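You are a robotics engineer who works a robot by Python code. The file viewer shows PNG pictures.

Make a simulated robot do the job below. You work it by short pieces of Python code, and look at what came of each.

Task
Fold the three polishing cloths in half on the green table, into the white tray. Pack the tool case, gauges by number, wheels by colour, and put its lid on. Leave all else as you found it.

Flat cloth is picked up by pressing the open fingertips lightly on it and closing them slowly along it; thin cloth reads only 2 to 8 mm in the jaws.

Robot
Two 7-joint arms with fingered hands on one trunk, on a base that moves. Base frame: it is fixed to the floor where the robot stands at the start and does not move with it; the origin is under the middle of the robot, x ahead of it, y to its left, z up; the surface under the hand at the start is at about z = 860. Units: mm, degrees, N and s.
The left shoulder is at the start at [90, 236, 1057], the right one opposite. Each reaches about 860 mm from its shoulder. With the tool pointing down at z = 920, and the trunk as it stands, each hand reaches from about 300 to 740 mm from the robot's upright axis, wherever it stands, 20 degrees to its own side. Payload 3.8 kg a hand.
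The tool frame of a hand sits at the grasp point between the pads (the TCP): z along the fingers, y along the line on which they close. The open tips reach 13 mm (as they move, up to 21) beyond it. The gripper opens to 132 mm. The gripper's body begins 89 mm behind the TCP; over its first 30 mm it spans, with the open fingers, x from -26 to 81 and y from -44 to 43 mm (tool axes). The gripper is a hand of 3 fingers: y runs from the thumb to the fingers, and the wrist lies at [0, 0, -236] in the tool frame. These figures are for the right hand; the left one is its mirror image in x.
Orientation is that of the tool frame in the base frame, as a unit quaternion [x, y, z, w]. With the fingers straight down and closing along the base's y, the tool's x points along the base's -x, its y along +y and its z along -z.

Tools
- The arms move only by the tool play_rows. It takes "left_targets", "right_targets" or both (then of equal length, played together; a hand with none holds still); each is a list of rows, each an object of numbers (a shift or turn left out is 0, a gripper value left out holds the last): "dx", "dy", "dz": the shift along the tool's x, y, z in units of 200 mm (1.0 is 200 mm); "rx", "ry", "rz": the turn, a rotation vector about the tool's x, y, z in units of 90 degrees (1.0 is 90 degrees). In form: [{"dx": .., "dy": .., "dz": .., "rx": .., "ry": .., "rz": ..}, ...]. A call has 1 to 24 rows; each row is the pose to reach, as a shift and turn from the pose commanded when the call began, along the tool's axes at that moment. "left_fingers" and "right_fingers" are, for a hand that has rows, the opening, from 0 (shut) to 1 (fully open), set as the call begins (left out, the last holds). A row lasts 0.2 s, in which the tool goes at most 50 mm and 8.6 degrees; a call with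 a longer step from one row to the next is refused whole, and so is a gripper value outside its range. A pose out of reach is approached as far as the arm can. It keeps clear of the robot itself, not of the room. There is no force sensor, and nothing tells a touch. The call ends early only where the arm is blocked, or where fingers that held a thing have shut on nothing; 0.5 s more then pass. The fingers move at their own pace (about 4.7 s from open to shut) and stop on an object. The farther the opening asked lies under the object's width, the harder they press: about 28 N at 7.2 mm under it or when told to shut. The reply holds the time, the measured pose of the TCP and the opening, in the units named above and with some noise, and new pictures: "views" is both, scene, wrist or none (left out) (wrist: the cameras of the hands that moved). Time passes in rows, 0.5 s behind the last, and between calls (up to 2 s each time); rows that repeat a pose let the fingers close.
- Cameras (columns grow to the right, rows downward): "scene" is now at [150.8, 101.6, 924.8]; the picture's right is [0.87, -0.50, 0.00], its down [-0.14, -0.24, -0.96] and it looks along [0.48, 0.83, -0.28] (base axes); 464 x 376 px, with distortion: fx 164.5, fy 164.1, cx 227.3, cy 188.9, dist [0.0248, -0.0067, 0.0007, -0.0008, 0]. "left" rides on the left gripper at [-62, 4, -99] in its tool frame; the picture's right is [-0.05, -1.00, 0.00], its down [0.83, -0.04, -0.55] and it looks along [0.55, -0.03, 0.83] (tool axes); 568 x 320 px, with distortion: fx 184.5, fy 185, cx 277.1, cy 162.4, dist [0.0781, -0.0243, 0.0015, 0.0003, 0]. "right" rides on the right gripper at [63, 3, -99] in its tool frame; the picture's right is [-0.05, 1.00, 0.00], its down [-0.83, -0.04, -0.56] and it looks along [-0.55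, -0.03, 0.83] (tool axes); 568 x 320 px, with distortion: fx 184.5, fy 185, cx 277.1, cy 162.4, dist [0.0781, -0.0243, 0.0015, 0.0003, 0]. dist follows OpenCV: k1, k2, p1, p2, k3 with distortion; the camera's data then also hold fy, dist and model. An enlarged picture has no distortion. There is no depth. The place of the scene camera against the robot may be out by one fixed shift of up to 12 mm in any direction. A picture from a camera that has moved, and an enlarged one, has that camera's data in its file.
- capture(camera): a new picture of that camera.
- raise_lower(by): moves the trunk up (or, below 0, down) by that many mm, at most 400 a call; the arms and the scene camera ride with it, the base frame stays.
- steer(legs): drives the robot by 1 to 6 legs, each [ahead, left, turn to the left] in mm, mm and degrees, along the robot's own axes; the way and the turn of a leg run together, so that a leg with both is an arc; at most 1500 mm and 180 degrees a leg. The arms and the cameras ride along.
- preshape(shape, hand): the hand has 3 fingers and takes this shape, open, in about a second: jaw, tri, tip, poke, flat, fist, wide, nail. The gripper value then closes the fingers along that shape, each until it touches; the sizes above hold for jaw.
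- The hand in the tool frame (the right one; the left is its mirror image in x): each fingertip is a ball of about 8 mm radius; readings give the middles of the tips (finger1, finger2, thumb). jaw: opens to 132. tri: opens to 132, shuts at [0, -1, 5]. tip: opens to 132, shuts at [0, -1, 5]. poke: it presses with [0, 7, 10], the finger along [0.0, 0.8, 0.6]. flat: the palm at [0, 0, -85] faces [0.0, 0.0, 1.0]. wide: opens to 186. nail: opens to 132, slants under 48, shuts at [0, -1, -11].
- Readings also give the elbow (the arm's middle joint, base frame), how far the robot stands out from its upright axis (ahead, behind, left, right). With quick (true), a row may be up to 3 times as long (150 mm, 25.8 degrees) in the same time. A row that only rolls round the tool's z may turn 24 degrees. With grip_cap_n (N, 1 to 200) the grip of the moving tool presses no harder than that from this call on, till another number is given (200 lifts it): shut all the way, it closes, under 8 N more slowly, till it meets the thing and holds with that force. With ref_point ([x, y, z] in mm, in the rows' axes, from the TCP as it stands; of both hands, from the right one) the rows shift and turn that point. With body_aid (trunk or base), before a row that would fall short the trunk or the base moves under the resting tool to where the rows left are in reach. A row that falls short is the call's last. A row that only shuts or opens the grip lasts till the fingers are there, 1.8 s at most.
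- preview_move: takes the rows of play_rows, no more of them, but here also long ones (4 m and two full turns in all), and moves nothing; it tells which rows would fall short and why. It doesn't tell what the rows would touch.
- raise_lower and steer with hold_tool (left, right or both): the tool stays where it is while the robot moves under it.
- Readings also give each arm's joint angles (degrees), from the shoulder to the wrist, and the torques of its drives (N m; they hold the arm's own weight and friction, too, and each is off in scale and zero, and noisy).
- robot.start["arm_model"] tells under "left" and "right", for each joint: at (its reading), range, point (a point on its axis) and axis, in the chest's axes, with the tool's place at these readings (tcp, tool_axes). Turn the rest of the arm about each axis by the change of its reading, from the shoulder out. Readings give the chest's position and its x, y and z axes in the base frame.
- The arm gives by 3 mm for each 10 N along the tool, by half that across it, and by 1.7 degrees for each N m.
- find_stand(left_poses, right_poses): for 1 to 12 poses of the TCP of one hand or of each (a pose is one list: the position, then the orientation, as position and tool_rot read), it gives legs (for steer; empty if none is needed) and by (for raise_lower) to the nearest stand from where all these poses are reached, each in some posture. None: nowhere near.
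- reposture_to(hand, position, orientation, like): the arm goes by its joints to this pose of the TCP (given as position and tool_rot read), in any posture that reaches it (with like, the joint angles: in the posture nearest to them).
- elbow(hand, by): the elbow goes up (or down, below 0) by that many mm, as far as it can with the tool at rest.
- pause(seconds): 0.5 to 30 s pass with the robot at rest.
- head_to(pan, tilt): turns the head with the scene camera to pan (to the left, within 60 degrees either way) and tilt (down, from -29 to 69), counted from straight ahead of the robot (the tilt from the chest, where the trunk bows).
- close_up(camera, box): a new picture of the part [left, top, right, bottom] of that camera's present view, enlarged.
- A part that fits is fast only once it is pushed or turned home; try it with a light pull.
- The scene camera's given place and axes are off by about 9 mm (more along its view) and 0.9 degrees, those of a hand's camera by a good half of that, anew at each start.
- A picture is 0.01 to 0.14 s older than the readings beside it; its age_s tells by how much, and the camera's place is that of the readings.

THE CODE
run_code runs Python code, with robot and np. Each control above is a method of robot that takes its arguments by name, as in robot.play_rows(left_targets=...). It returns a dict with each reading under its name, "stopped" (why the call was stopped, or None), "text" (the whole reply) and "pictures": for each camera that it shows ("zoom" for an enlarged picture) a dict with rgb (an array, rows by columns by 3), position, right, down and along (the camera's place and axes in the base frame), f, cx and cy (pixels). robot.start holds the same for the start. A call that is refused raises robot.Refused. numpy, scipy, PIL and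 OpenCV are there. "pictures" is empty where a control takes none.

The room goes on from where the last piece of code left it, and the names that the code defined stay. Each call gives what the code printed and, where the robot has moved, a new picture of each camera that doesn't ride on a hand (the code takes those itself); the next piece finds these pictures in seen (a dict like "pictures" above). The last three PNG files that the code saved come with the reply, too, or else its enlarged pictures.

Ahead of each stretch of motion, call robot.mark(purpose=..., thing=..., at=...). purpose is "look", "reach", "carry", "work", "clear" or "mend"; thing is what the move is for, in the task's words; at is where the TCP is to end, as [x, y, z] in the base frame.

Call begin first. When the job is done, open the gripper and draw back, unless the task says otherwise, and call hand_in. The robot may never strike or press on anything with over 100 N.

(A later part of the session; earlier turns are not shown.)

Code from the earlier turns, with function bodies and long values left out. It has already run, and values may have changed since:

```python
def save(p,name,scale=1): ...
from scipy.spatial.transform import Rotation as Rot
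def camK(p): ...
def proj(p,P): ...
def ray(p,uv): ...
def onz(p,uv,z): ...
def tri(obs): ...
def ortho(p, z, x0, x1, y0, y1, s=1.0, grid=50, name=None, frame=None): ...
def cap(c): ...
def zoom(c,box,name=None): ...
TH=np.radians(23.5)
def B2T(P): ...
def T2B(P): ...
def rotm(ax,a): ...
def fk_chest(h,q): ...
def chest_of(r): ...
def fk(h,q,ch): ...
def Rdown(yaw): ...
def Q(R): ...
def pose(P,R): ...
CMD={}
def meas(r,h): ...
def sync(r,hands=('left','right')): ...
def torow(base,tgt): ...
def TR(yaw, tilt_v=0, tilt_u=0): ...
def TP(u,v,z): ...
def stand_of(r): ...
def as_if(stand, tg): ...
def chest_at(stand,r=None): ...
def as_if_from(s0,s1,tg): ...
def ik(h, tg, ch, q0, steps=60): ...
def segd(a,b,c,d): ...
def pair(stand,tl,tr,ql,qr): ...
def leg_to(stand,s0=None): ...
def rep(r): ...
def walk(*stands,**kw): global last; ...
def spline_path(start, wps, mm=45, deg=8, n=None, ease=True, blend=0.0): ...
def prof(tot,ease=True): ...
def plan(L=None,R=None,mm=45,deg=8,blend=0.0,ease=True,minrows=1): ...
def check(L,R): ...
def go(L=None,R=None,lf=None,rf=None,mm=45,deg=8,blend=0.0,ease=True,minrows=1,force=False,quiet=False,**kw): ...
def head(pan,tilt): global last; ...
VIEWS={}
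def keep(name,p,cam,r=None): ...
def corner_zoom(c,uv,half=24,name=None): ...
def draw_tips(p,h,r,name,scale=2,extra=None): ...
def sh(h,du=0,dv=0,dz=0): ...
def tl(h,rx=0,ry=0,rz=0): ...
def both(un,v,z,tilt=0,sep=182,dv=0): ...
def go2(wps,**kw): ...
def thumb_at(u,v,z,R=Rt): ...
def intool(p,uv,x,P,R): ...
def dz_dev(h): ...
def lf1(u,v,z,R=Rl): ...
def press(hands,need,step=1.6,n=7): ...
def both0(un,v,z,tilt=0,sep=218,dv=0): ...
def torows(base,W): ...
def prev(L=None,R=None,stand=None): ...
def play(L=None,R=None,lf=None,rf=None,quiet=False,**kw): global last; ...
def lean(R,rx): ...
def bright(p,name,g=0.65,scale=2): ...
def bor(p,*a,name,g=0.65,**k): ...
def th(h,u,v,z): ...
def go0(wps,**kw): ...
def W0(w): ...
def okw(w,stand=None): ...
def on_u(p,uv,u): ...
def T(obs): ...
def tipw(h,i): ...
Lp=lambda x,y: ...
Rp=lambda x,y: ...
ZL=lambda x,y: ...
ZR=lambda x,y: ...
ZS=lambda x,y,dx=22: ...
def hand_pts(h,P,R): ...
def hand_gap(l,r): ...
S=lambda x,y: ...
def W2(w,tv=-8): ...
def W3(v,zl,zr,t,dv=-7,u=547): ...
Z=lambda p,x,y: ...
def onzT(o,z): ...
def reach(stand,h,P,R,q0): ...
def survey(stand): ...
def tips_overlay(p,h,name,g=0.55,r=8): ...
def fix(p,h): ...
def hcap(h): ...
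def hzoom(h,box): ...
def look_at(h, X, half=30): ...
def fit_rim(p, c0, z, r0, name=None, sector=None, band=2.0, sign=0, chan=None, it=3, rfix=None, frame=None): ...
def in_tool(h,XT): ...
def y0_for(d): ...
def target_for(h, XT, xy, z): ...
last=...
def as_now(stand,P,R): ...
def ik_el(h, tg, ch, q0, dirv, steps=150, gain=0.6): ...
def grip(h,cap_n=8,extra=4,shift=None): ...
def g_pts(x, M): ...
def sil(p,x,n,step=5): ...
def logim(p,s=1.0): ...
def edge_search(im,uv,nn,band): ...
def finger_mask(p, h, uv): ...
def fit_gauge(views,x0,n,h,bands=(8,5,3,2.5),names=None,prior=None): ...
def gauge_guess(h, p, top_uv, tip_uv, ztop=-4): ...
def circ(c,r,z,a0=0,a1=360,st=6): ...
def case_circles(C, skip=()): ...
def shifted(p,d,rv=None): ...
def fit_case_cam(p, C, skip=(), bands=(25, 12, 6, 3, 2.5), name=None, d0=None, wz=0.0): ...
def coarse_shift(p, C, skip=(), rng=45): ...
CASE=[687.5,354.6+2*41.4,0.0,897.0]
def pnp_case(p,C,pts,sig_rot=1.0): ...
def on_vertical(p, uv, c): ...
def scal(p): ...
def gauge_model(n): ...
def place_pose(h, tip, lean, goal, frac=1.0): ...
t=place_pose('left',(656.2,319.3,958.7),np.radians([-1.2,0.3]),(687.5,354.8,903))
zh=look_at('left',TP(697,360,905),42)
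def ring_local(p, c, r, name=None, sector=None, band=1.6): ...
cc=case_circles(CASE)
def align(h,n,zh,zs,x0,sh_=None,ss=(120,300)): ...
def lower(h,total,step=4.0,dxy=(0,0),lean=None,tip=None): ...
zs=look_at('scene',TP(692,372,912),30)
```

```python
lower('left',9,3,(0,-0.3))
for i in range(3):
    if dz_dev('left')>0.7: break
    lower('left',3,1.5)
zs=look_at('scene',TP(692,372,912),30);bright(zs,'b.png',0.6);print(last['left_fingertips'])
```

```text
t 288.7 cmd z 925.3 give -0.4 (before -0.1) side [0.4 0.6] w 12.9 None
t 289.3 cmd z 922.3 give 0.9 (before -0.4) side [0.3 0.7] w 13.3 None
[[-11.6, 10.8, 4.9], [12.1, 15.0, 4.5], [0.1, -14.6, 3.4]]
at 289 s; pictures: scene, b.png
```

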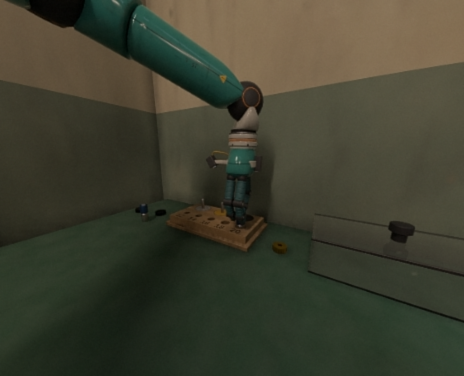

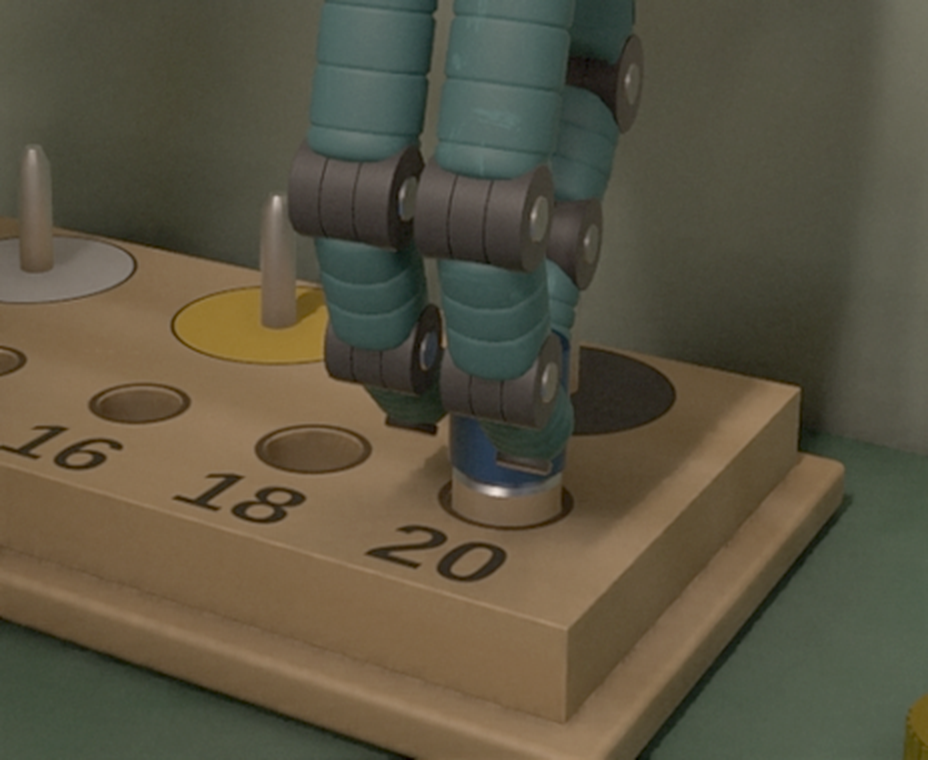

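```python
def release(h,f,up=(0,0.5,2,6,14),**kw):
    key='L' if h=='left' else 'R';fk='lf' if h=='left' else 'rf';P0,R0_=CMD[h]
    return play(**{key:[(P0+[0,0,d],R0_) for d in up],fk:f},quiet=True,**kw)
robot.mark(purpose='clear',thing='gauge 20',at=[float(x) for x in CMD['left'][0]+[0,0,40]])
release('left',0.22,up=(0.8,1,2,8,22))
robot.mark(purpose='reach',thing='black wheel',at=[float(x) for x in TP(690,640,878)])
go(L=[(TP(686,375,975),TR(104)),(TP(684,600,975),TR(165)),(TP(688,638,925),TR(180))],lf=0.34,mm=42,deg=8.2,blend=0.8)
zs=look_at('scene',TP(692,372,912),30);bright(zs,'b.png',0.6)
zl=look_at('left',TP(685,660,875),60);bright(zl,'a.png',0.5)
pS=cap('scene');save(pS,'s.png',2)
```

```text
t 294.5 stopped None stand [165.2 136.3  -1.4] chest [  88.5  183.1 1175.5] head [34.0, 13.9]
  left [688.7 638.4 924.4] cmd [688. 638. 925.] yaw 179.9 zax [-0. -0. -1.] w 44.8 elbow [ 409.  609. 1260.] q [ 102   77 -117   64  -59   68   89]
  right [ 495.8  -78.7 1009.8] cmd [ 495.8  -79.2 1010. ] yaw -91.7 zax [ 0.  0. -1.] w 0.7 elbow [ 367. -327. 1351.] q [ 128   77 -112  131  109  -67   70]
at 294 s; pictures: scene, b.png, a.png, s.png
```

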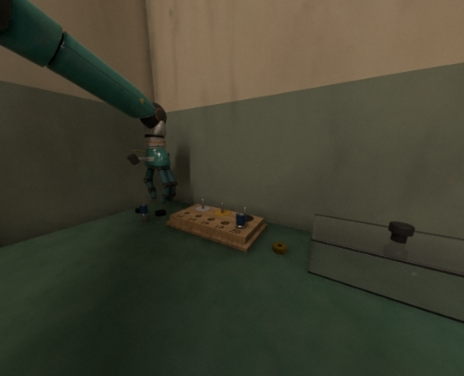

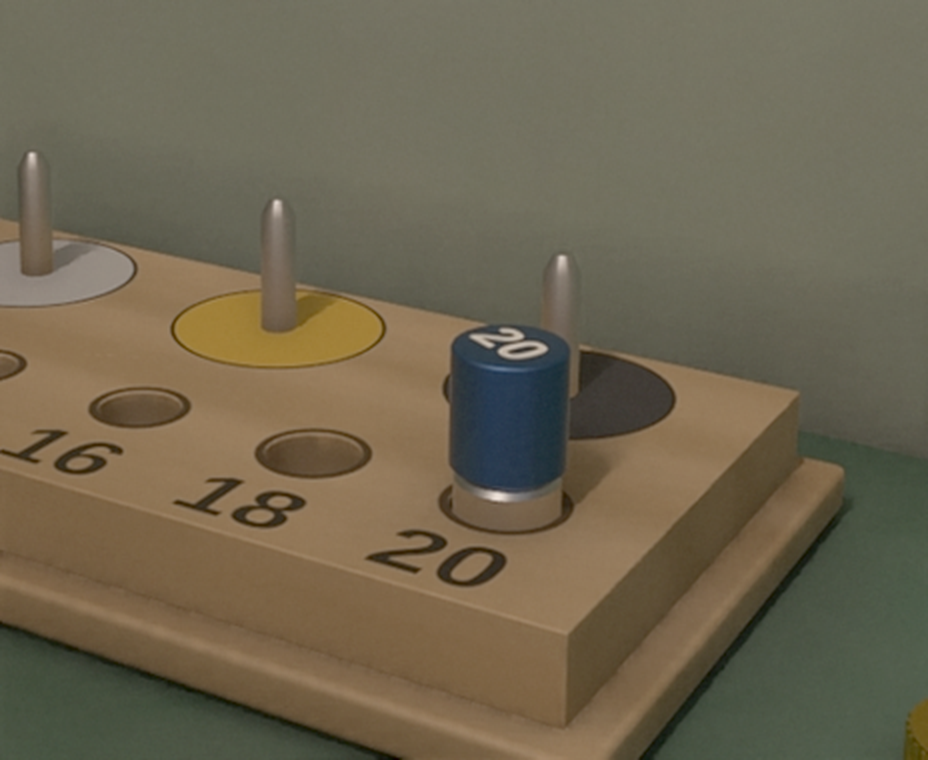

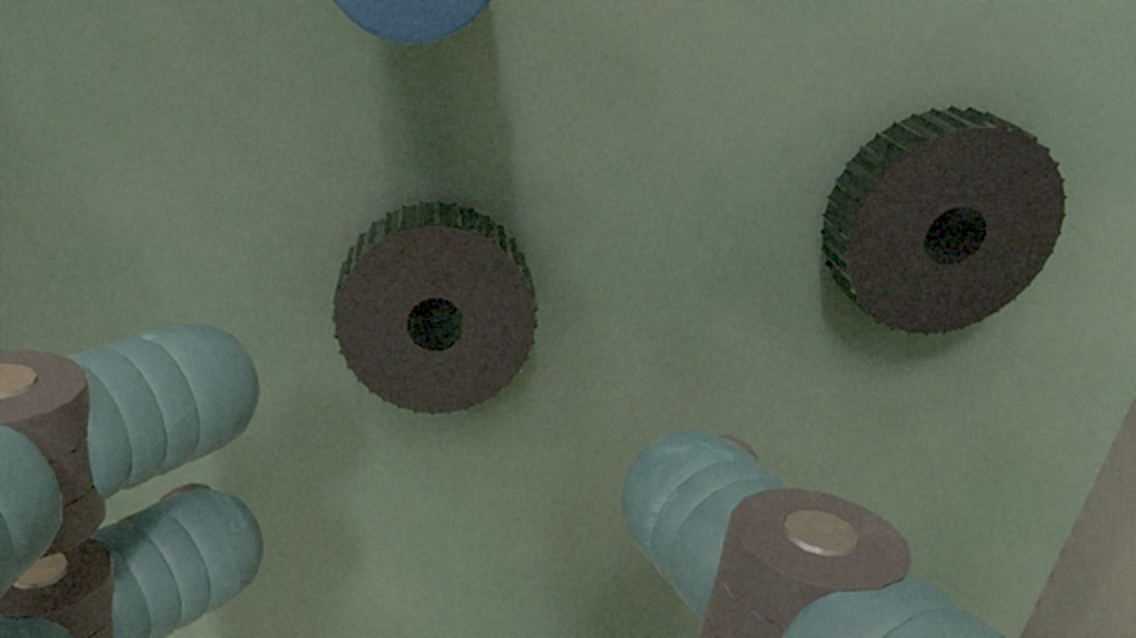

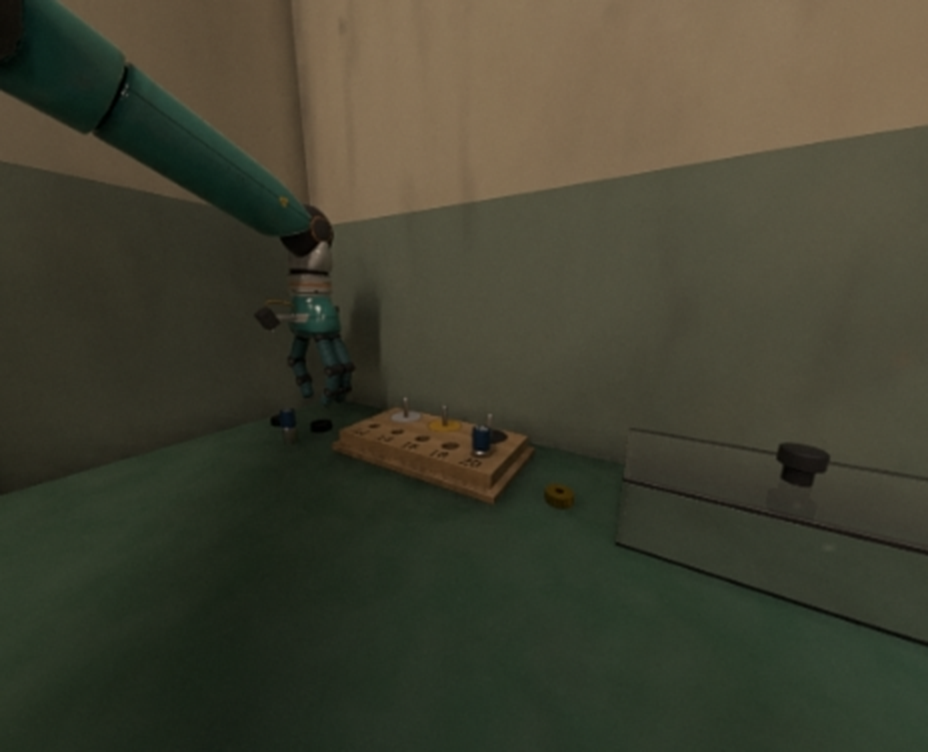

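```python
WZ=876.0
W={}
for k,uv in (('b1',(434,324)),('b2',(955,236))):
    c0=onzT(Z(zl,*uv),WZ);c,r_,q=fit_rim(zl,c0,WZ,4.7,band=1.5,sign=1);c2,r2,q2=fit_rim(zl,c,WZ,17,'a.png',band=2.5,sign=1,sector=(-80,80) if k=='b1' else (-20,140));W[k]=c
    print(k,c.round(1),'hole %.1f'%(2*r_),q,'outer',c2.round(1),'%.1f'%(2*r2),q2,'tool',in_tool('left',c).round(1))
zs=look_at('scene',TP(680,650,880),26);bright(zs,'b.png',0.5)
zy=look_at('scene',TP(691,263,872),14);bright(zy,'c.png',0.5)
```

```text
b1 [686.7 637.5 876. ] hole 8.7 0.9583333333333334 outer [686.9 637.5 876. ] 31.0 0.9 tool [-1.9  0.7 48.4]
b2 [668.6 714.  876. ] hole 8.7 0.9583333333333334 outer [668.6 713.5 876. ] 31.3 0.95 tool [-20.1 -75.7  48.1]
at 294 s; pictures: a.png, b.png, c.png
```

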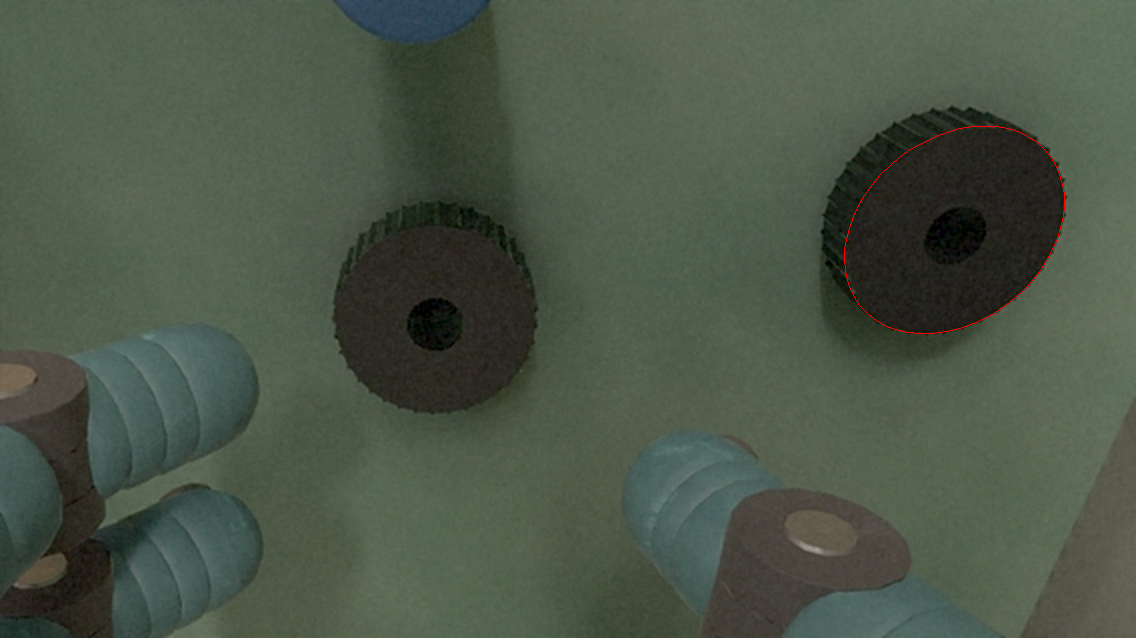

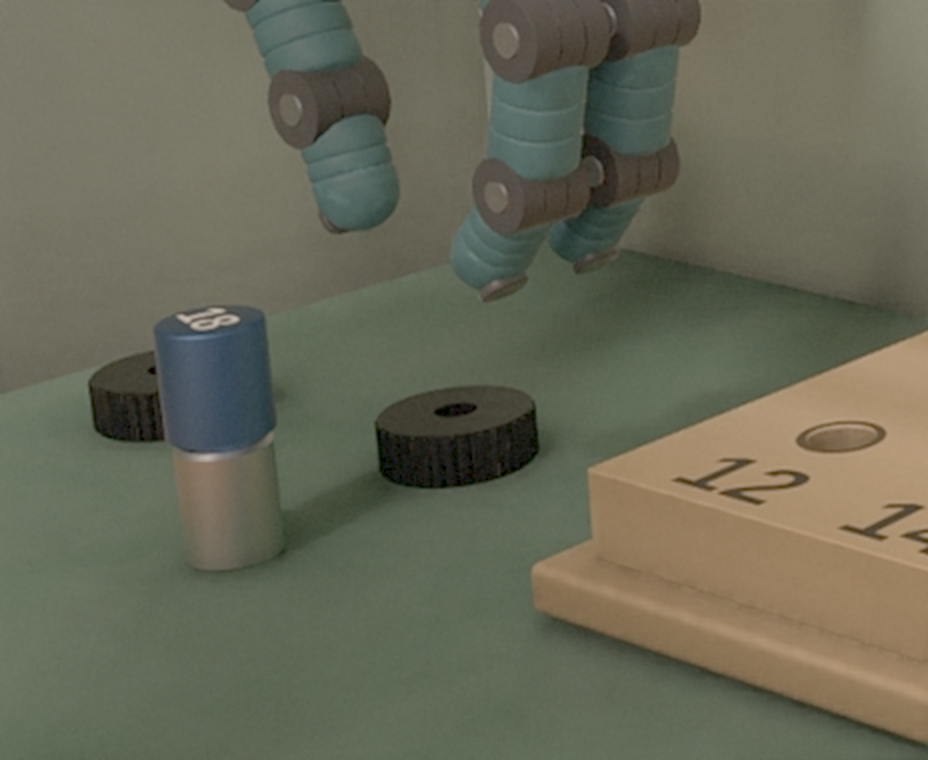

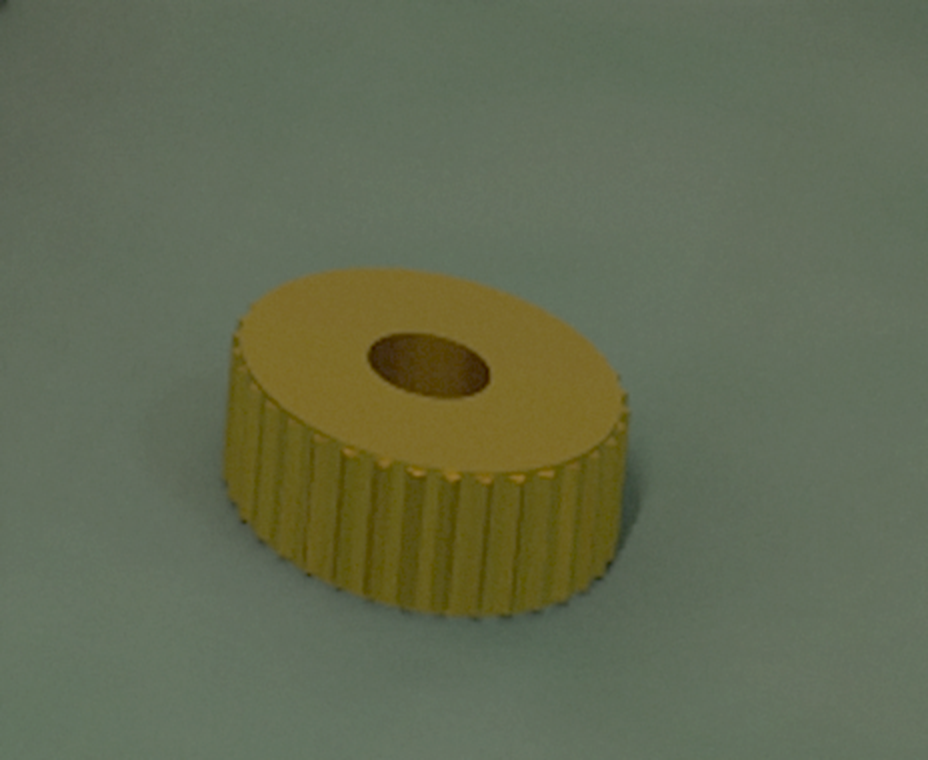

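```python
t=target_for('left',W['b1'],(0,y0_for(31)),882)
go(L=[(t[0]+[0,0,15],t[1]),t],mm=16,blend=0.3,lf=0.32)
b=dz_dev('left');print('free give',b)
zl=look_at('left',TP(687,637,875),45);c,r_,q=fit_rim(zl,W['b1'],WZ,4.35,'a.png',band=2,sign=1);print(c.round(1),2*r_,q,'tool',in_tool('left',c).round(1),last['left_fingertips'])
zs=look_at('scene',TP(687,640,878),16);bright(zs,'b.png',0.5)
```

```text
t 295.8 stopped None stand [165.2 136.4  -1.4] chest [  88.7  183.2 1175.5] head [34.0, 13.9]
  left [686.6 638.9 881.7] cmd [686.  638.7 882. ] yaw 179.8 zax [-0. -0. -1.] w 41.4 elbow [ 416.  607. 1240.] q [  96   75 -117   63  -58   63   88]
  right [ 496.   -78.7 1009.6] cmd [ 495.8  -79.2 1010. ] yaw -91.6 zax [ 0.  0. -1.] w 0.7 elbow [ 367. -327. 1351.] q [ 128   77 -112  131  109  -67   70]
free give -0.2999999999999545
[686.2 638.5 876. ] 8.741246269791342 1.0 tool [-0.4  0.4  5.7] [[-12.1, 29.1, 5.8], [11.7, 29.2, 6.3], [-0.6, -30.2, 3.8]]
at 296 s; pictures: scene, a.png, b.png
```

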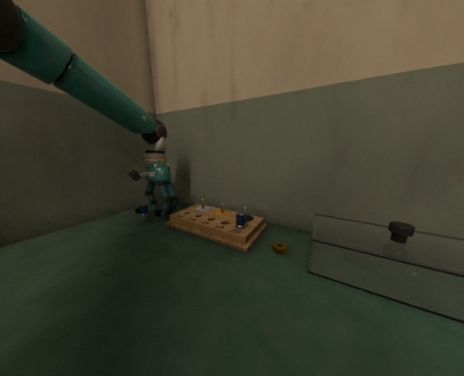

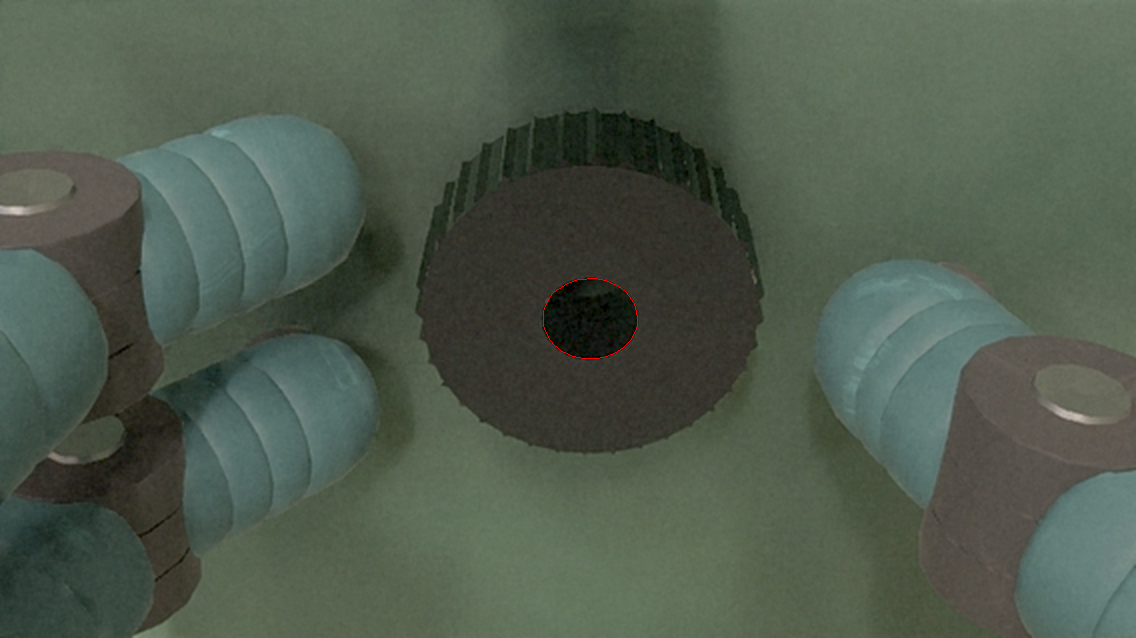

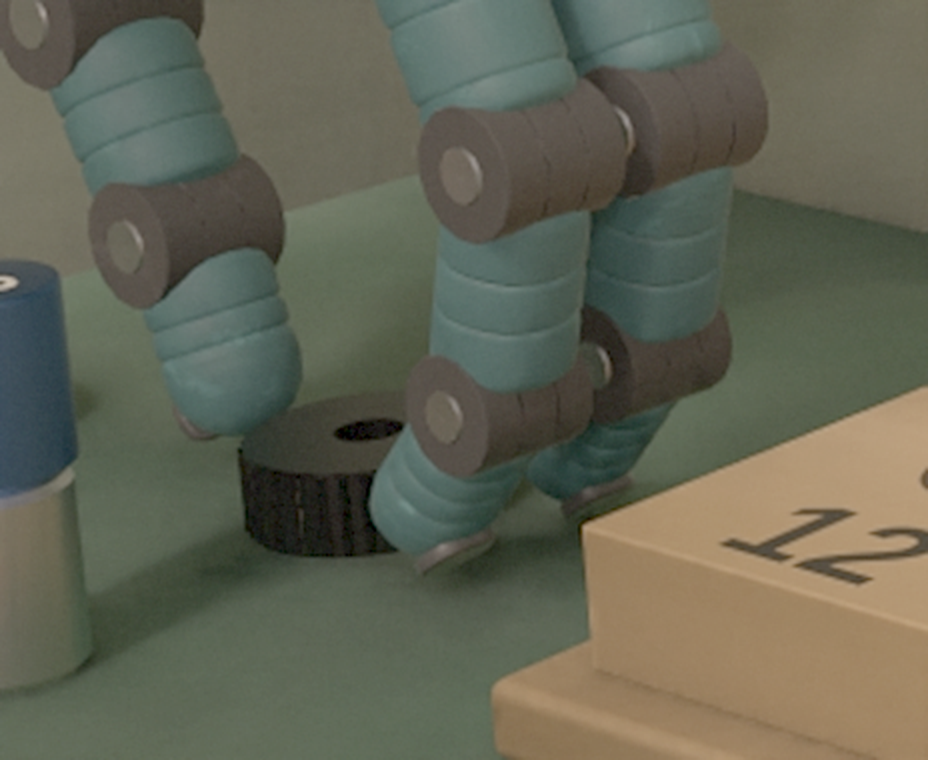

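```python
def tiltx(R,deg): return R@rotm([1,0,0],np.radians(deg))
P0,R0_=CMD['left'];Rw=tiltx(R0_,-2.0);P0=P0+R0_@np.array([-0.3,-1.0,0])
play(L=[(P0+[0,0,-1.5],Rw),(P0+[0,0,-3],Rw)],quiet=True);print(CMD['left'][0][2],dz_dev('left'))
for i in range(4):
    if dz_dev('left')>b+0.45: break
    play(L=[sh('left',dz=-1.0)],quiet=True);print(CMD['left'][0][2],dz_dev('left'),last['left_fingertips'])
zs=look_at('scene',TP(687,640,878),16);bright(zs,'b.png',0.5)
```

```text
879.0 0.2999999999999545
at 296 s; pictures: scene, b.png
```

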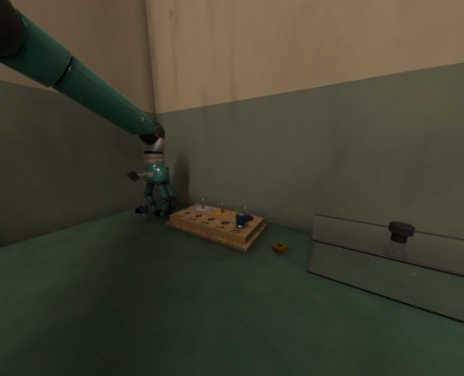

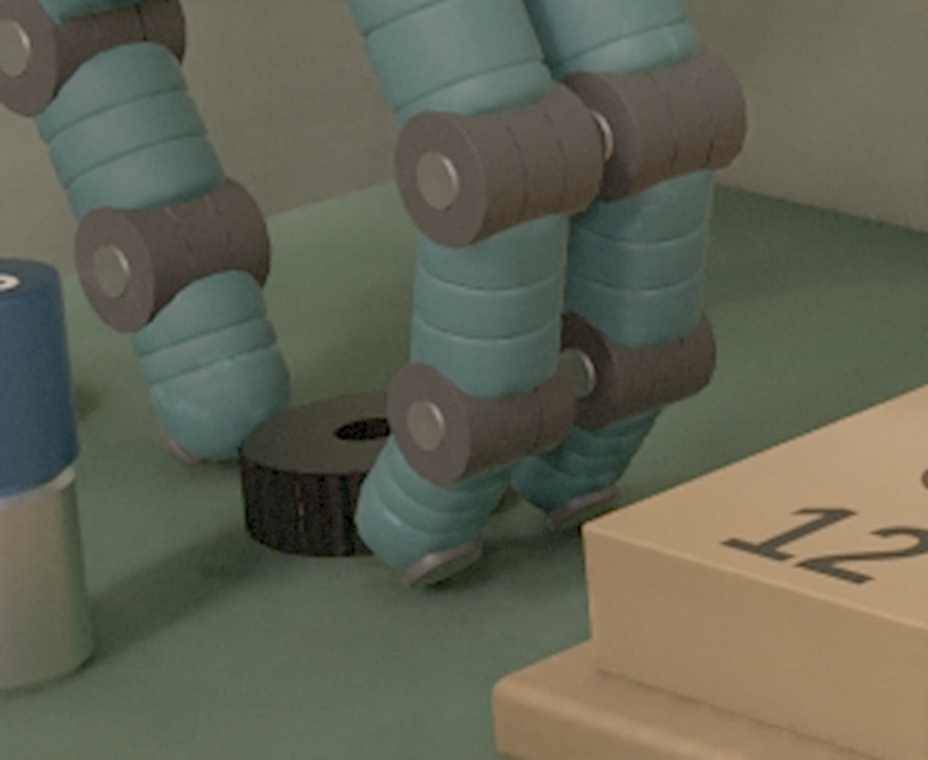

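```python
grip('left',8,extra=7)
zl=look_at('left',TP(687,637,875),45);c,r_,q=fit_rim(zl,W['b1'],WZ,4.35,'a.png',band=2,sign=1);print(c.round(1),2*r_,q,'tool',in_tool('left',c).round(1),dz_dev('left'))
zs=look_at('scene',TP(687,640,878),16);bright(zs,'b.png',0.5)
```

```text
298.8 left w 24.8 [[-11.6, 18.9, 4.7], [11.4, 20.0, 4.7], [-0.2, -22.7, 4.1]] None
[686.4 640.  876. ] 8.782256031827817 0.9722222222222222 tool [0.5 0.3 3.2] 0.20000000000004547
at 299 s; pictures: scene, a.png, b.png
```

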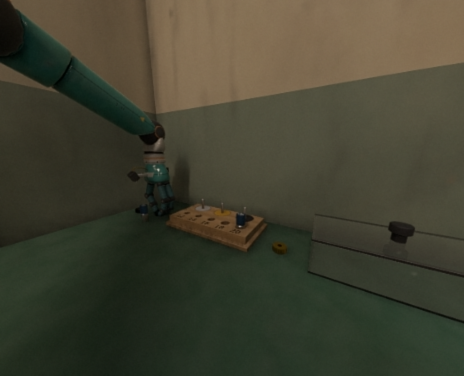

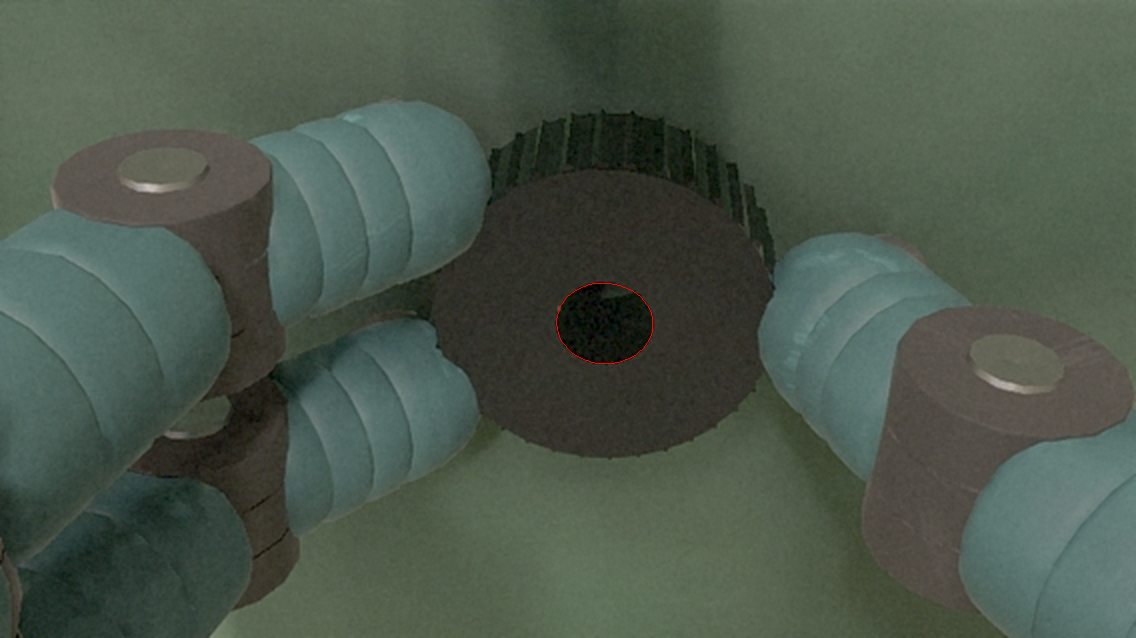

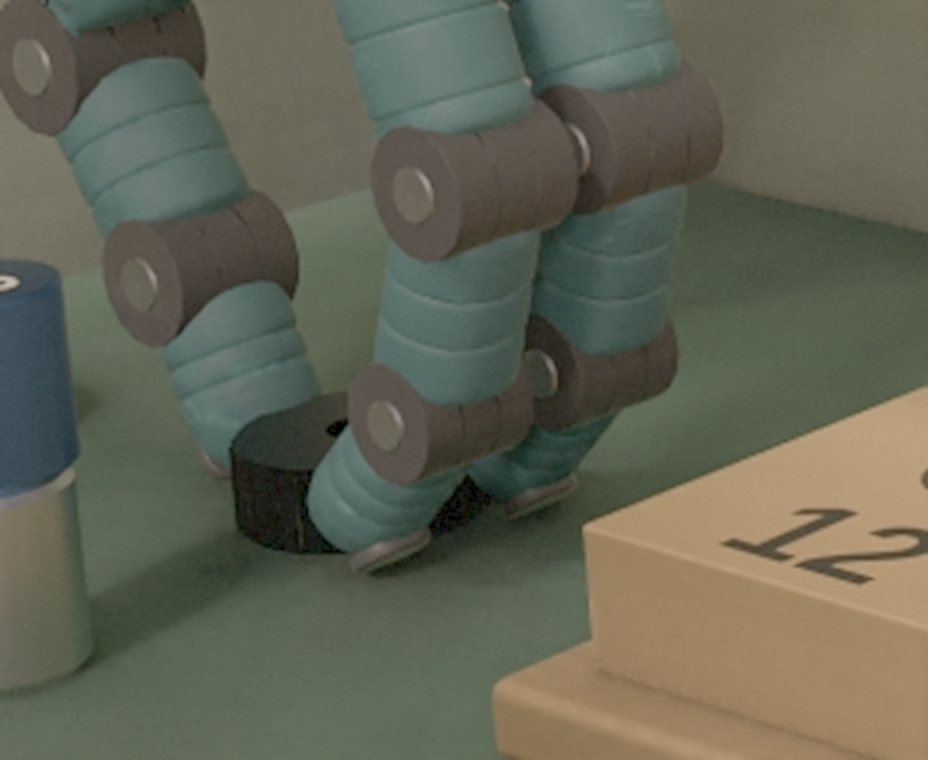

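```python
def wheel_pose(h,name=None,rh=4.37,ztool=3.2,xy=(0.5,0.5)):
    # centre of the held wheel's top face, from its hole in the hand camera
    P,R=meas(last,h);X=P+R@np.array([xy[0],xy[1],ztool]);p=look_at(h,X,34);XT=B2T(X)
    c,r_,q=fit_rim(p,XT,XT[2],rh,name,band=2.2,sign=1);print('wheel top',c.round(1),'hole %.2f'%(2*r_),'inl %.2f'%q,'tool',in_tool(h,c).round(1));return c,p
robot.mark(purpose='carry',thing='black wheel',at=[float(x) for x in TP(739.5,368.5,912)])
P0,R0_=CMD['left']
play(L=[(P0+[0,0,d],R0_) for d in (3,10,18,30)],quiet=True);print(last['left_width'],last['stopped'])
c,p=wheel_pose('left','a.png')
if last['left_width']>20:
    t=place_pose('left',c,(0,0),(739.3,368.8,944.5))
    go(L=[(TP(692,625,962),R0_),(t[0]+TP(-4,25,18),t[1]),t],mm=40,blend=0.6)
    c,p=wheel_pose('left','a.png')
    zh=look_at('left',TP(730,369,905),50);bright(zh,'a.png',0.55);zs=look_at('scene',TP(735,369,922),22);bright(zs,'b.png',0.55)
```

```text
24.4 None
wheel top [686.3 639.1 905.5] hole 8.75 inl 0.82 tool [0.7 0.7 3.2]
t 302.6 stopped None stand [165.2 136.4  -1.4] chest [  89.6  183.6 1174.5] head [34.0, 13.9]
  left [739.1 369.6 947.2] cmd [738.7 369.4 948. ] yaw 179.8 zax [-0. -0. -1.] w 24.4 elbow [ 485.  500. 1281.] q [ 111   54 -114   72  -59   67  120]
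  right [ 495.9  -78.6 1009.7] cmd [ 495.8  -79.2 1010. ] yaw -91.6 zax [-0.  0. -1.] w 0.7 elbow [ 367. -327. 1350.] q [ 129   77 -112  132  109  -68   70]
wheel top [740.1 368.3 944. ] hole 6.55 inl 0.44 tool [1.  1.1 3.2]
at 303 s; pictures: scene, a.png, b.png
```

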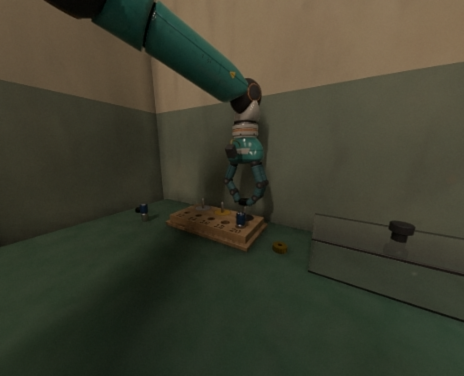

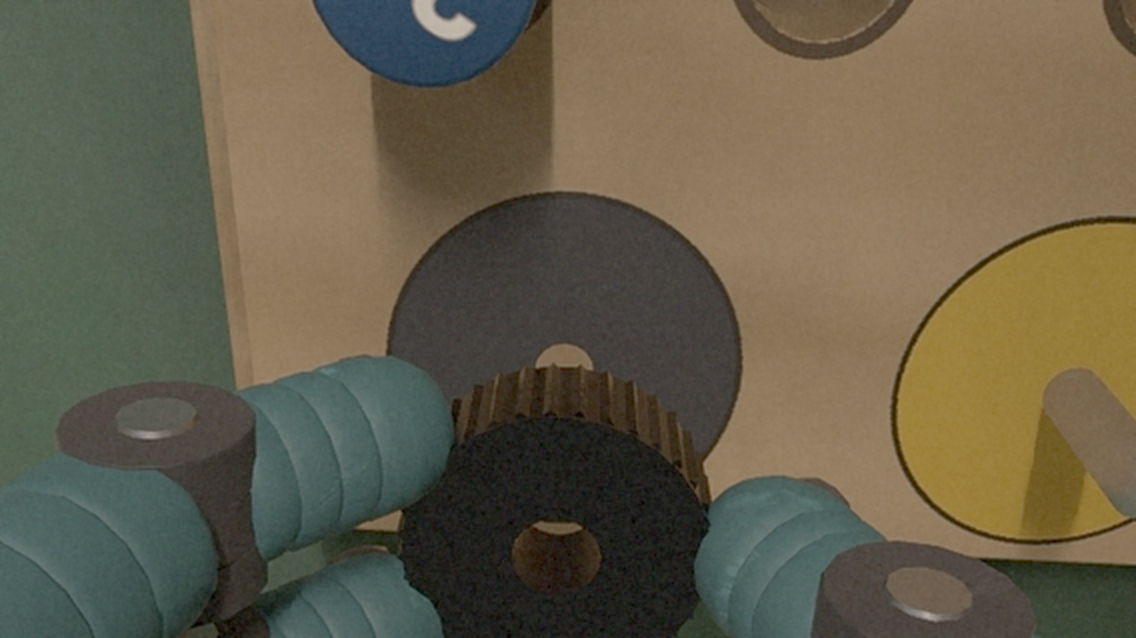

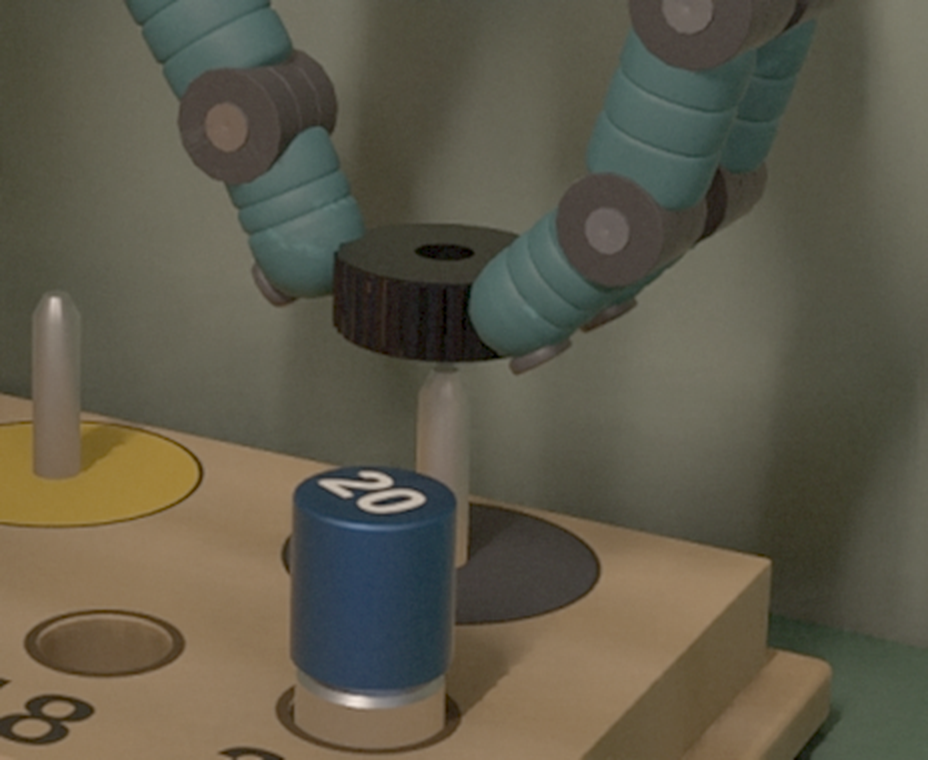

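```python
def side_miss(p,uv,c):
    o,D=ray(p,[uv]);o=B2T(o);D=rotm([0,0,1],-TH)@D[0];d=D[:2]/np.linalg.norm(D[:2]);n=np.array([-d[1],d[0]])
    return n,float(np.dot(o[:2]-np.array(c[:2]),n))
def two_view(zh,uvh,ch_,zs,uvs,uvs_ref,c):
    n1,m1=side_miss(zh,Z(zh,*uvh)[1],ch_);q=scal(zs);n2,m2=side_miss(q,Z(q,*uvs)[1],c);_,m3=side_miss(q,Z(q,*uvs_ref)[1],c)
    d=np.linalg.solve(np.array([n1,n2]),[m1,m2-m3]);print('miss hand %.2f scene %.2f'%(m1,m2-m3),'offset',d.round(2));return d
cd,rd,q=fit_rim(zh,cc['black'][0],897,23.9,sector=(90,270),band=3,sign=1);print(cd,2*rd,q,'wheel along ray',onzT(Z(zh,557,556),944))
d=two_view(zh,(557,556),cd,zs,(445,252),(443.5,371),cc['black'][0])
```

```text
[740.4 368.1 897. ] 47.211187009041325 1.0 wheel along ray [739.5 368.9 944. ]
miss hand 0.83 scene 0.35 offset [0.9 0.8]
at 303 s; pictures: none, as the robot has not moved
```

```python
b=dz_dev('left')
lower('left',17,3.4,(-0.3,-0.7))
if dz_dev('left')<b+1.0: lower('left',17.5,4.5)
zs=look_at('scene',TP(735,369,915),22);bright(zs,'b.png',0.55);print(last['left_fingertips'])
```

```text
t 303.9 cmd z 931.0 give -0.3 (before -0.8) side [1.4 0.4] w 24.4 None
t 305.0 cmd z 913.5 give -0.1 (before -0.3) side [1.  0.4] w 24.4 None
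[[-11.6, 18.9, 4.7], [11.4, 20.0, 4.7], [0.4, -21.5, 4.2]]
at 305 s; pictures: scene, b.png
```

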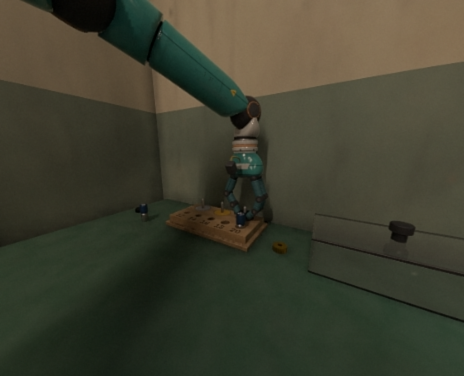

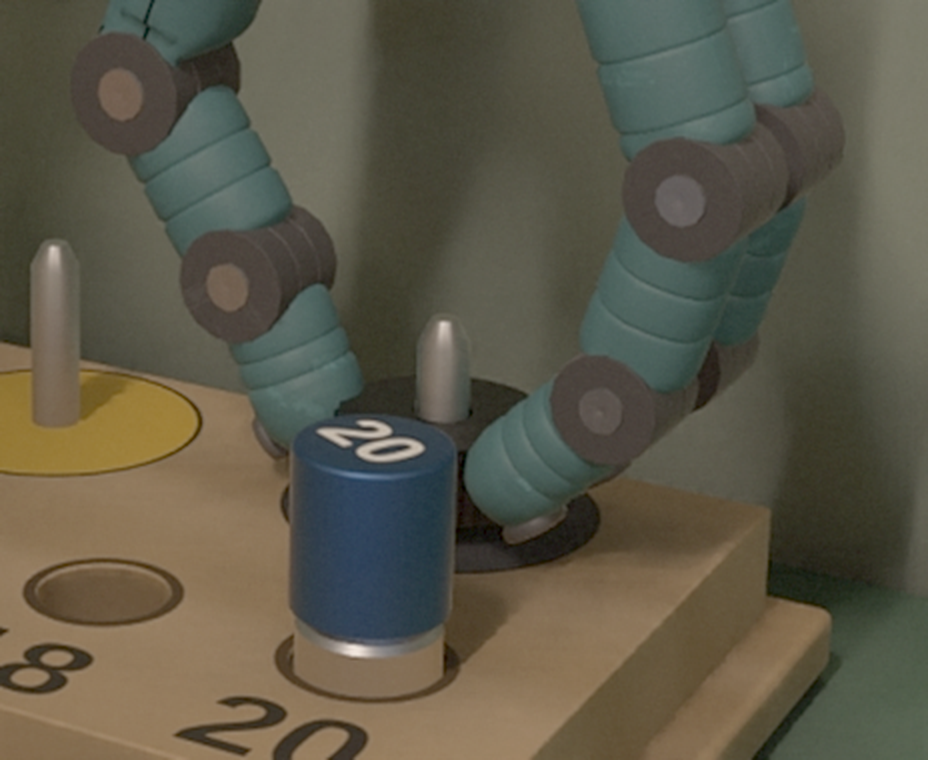

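```python
pS=cap('scene');zc=zoom('scene',[120,85,200,225]);bright(zc,'a.png',0.55)
q=scal(pS);print(on_u(q,(157.5,113),820),on_u(q,(163,199),820))
print(T([(scal(pS),(157.5,113)),(VIEWS['SB'],(259.5,73))]))
print('table edge',onzT(Z(zl,1136,395),864) if False else '')
qL=np.array(last['left_joint angles'])
q,e,pts=ik('left',(TP(668,714,880),TR(235)),chest_at(stand_of(last)),qL+np.array([0,20,0,0,0,0,30]));print(e,q.round(0),pts[3].round(0))
```

```text
[ 820.   781.1 1201.9] [820.  794.8 857.4]
(array([ 853.6,  824.7, 1210.3]), [1.6, 1.6])
table edge 
0.06436222633720232 [  92.   77. -117.   52.  -53.   65.  130.] [ 406.  618. 1225.]
at 305 s; pictures: a.png
```

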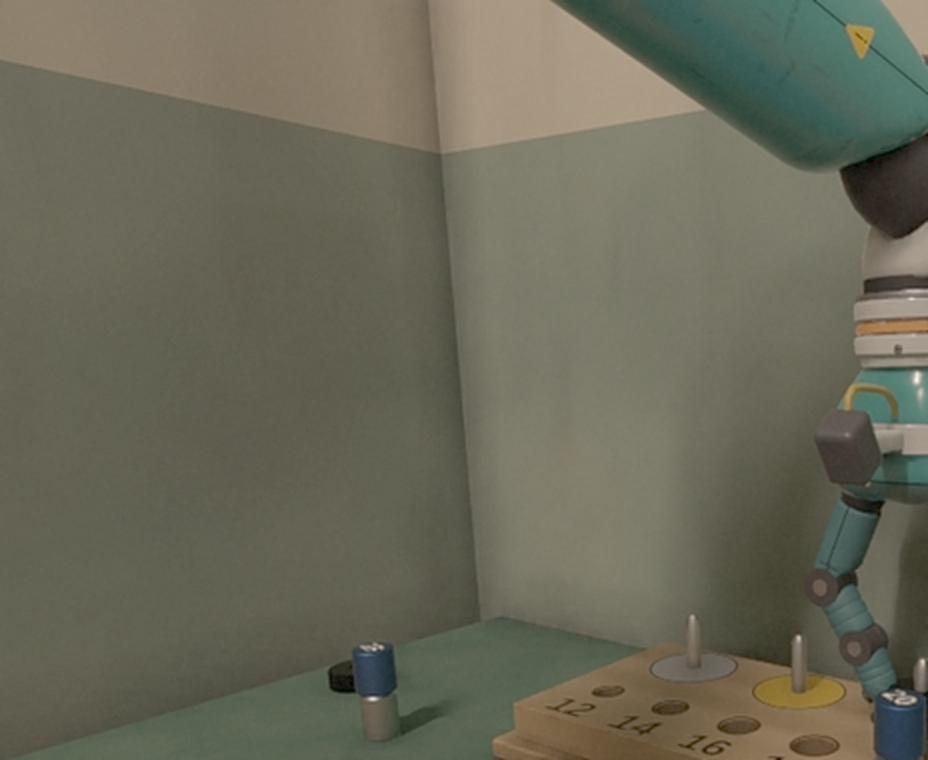

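```python
lower('left',2,2)
robot.mark(purpose='clear',thing='black wheel',at=[float(x) for x in CMD['left'][0]+[0,0,40]])
release('left',0.32,up=(0,0.3,2,8,22))
robot.mark(purpose='reach',thing='second black wheel',at=[float(x) for x in TP(668.6,714,879)])
Rw=tiltx(TR(232),-2)
Pw=TP(668.6,714,905)-Rw@np.array([0,1.0,0])
go(L=[(TP(735,385,965),tiltx(TR(183),-2)),(TP(676,680,962),Rw),(Pw,Rw)],mm=42,blend=0.8)
zl=look_at('left',TP(668.6,714,876),45);c,r_,q=fit_rim(zl,W['b2'],WZ,4.37,'a.png',band=3,sign=1);print(c.round(1),2*r_,q,'tool',in_tool('left',c).round(1));W['b2']=c
zs=look_at('scene',TP(735,369,915),22);bright(zs,'b.png',0.55)
```

```text
t 305.5 cmd z 911.5 give -0.6 (before -0.1) side [1.4 0.4] w 24.4 None
t 310.6 stopped None stand [165.2 136.3  -1.4] chest [  89.2  183.3 1174.9] head [34.0, 13.9]
  left [668.  714.7 904.7] cmd [667.8 714.6 905. ] yaw -128.0 zax [ 0. -0. -1.] w 40.7 elbow [ 398.  621. 1242.] q [  96   79 -121   54  -50   65  125]
  right [ 495.9  -78.8 1009.7] cmd [ 495.8  -79.2 1010. ] yaw -91.7 zax [ 0.  0. -1.] w 0.7 elbow [ 367. -327. 1351.] q [ 128   77 -112  131  109  -68   70]
[669.2 715.8 876. ] 8.720506153931833 0.9444444444444444 tool [ 1.6 -0.9 28.7]
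at 311 s; pictures: scene, a.png, b.png
```

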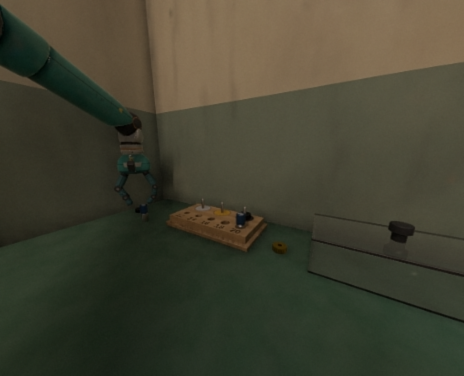

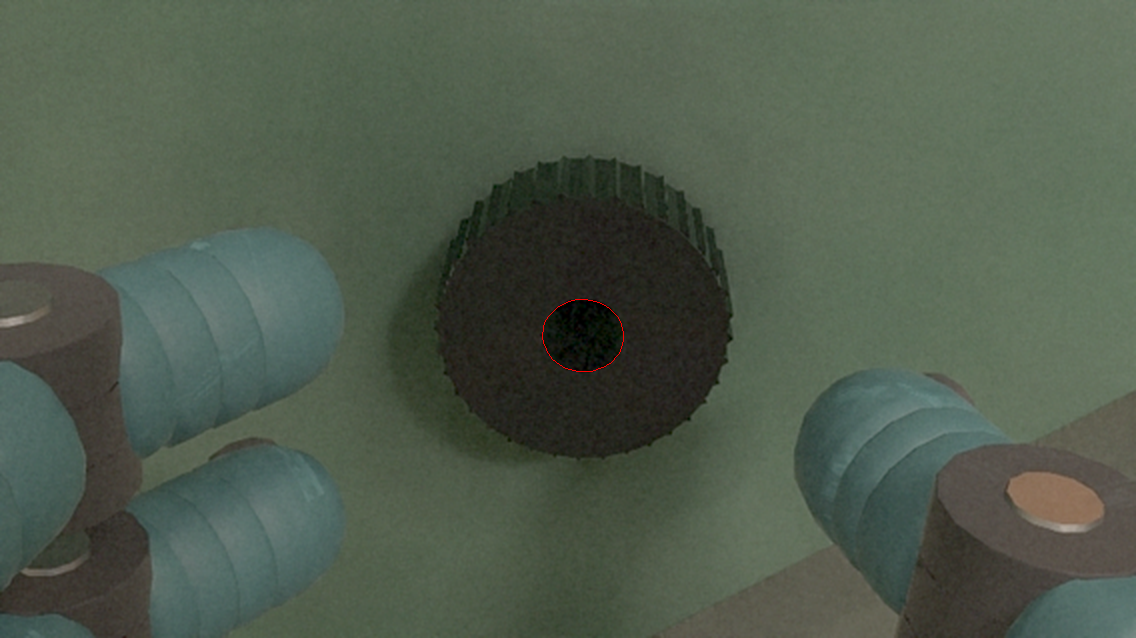

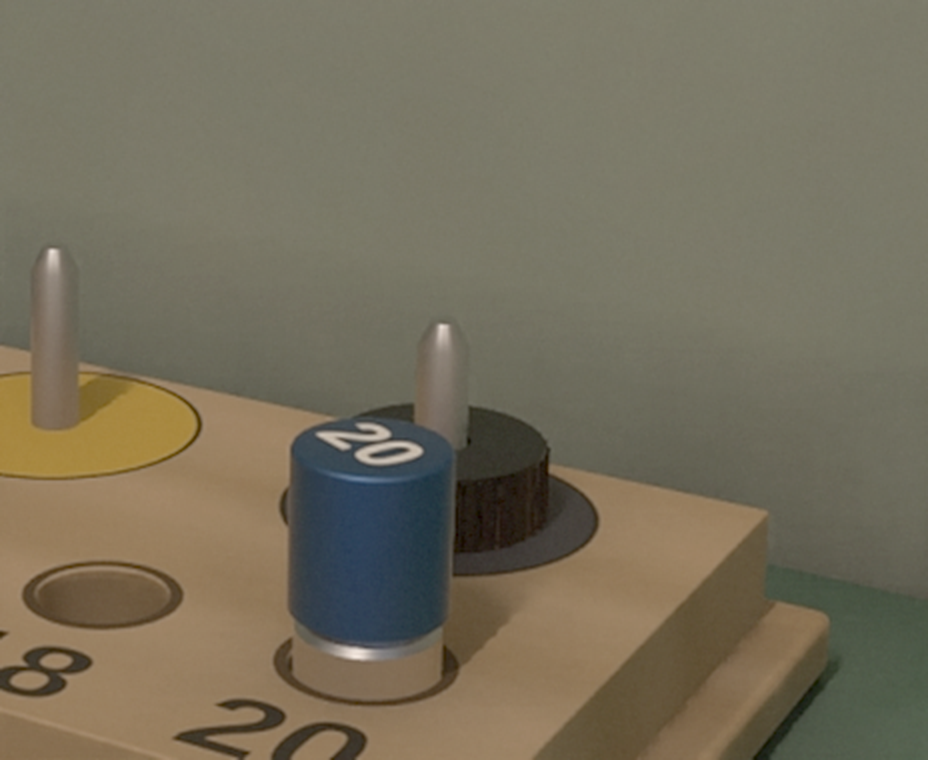

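```python
def pick_wheel(h,c,dia,z0=879.0,cap_n=8):
    key='L' if h=='left' else 'R';b=dz_dev(h)
    t=target_for(h,c,(0.3,y0_for(dia)-0.8),z0)
    go(**{key:[(t[0]+[0,0,10],t[1]),t]},mm=12,blend=0.3,quiet=True);print('z',round(CMD[h][0][2],1),'give %.1f (free %.1f)'%(dz_dev(h),b))
    for i in range(3):
        if dz_dev(h)>b+0.4: break
        play(**{key:[sh(h,dz=-1.2)]},quiet=True);print('z',round(CMD[h][0][2],1),'give %.1f'%dz_dev(h))
    grip(h,cap_n,extra=7)
def lift_wheel(h):
    key='L' if h=='left' else 'R';P0,R0_=CMD[h]
    play(**{key:[(P0+[0,0,d],R0_) for d in (3,10,18,30)]},quiet=True);print('w',last[h+'_width'],last['stopped'])
pick_wheel('left',W['b2'],31)
c,p=wheel_pose('left','a.png')
robot.mark(purpose='carry',thing='second black wheel',at=[float(x) for x in TP(739.5,368.5,923)])
lift_wheel('left');c,p=wheel_pose('left','b.png')
```

```text
z 879.0 give -0.1 (free -0.3)
z 877.8 give 1.0
314.4 left w 25.5 [[-12.3, 20.2, 5.0], [11.2, 19.0, 5.0], [0.6, -21.8, 4.1]] None
wheel top [669.8 715.4 875.1] hole 8.85 inl 1.00 tool [0.2 1.4 3.2]
w 25.5 None
wheel top [669.2 715.6 904.1] hole 8.75 inl 0.79 tool [0.2 1.5 3.2]
at 316 s; pictures: scene, a.png, b.png
```

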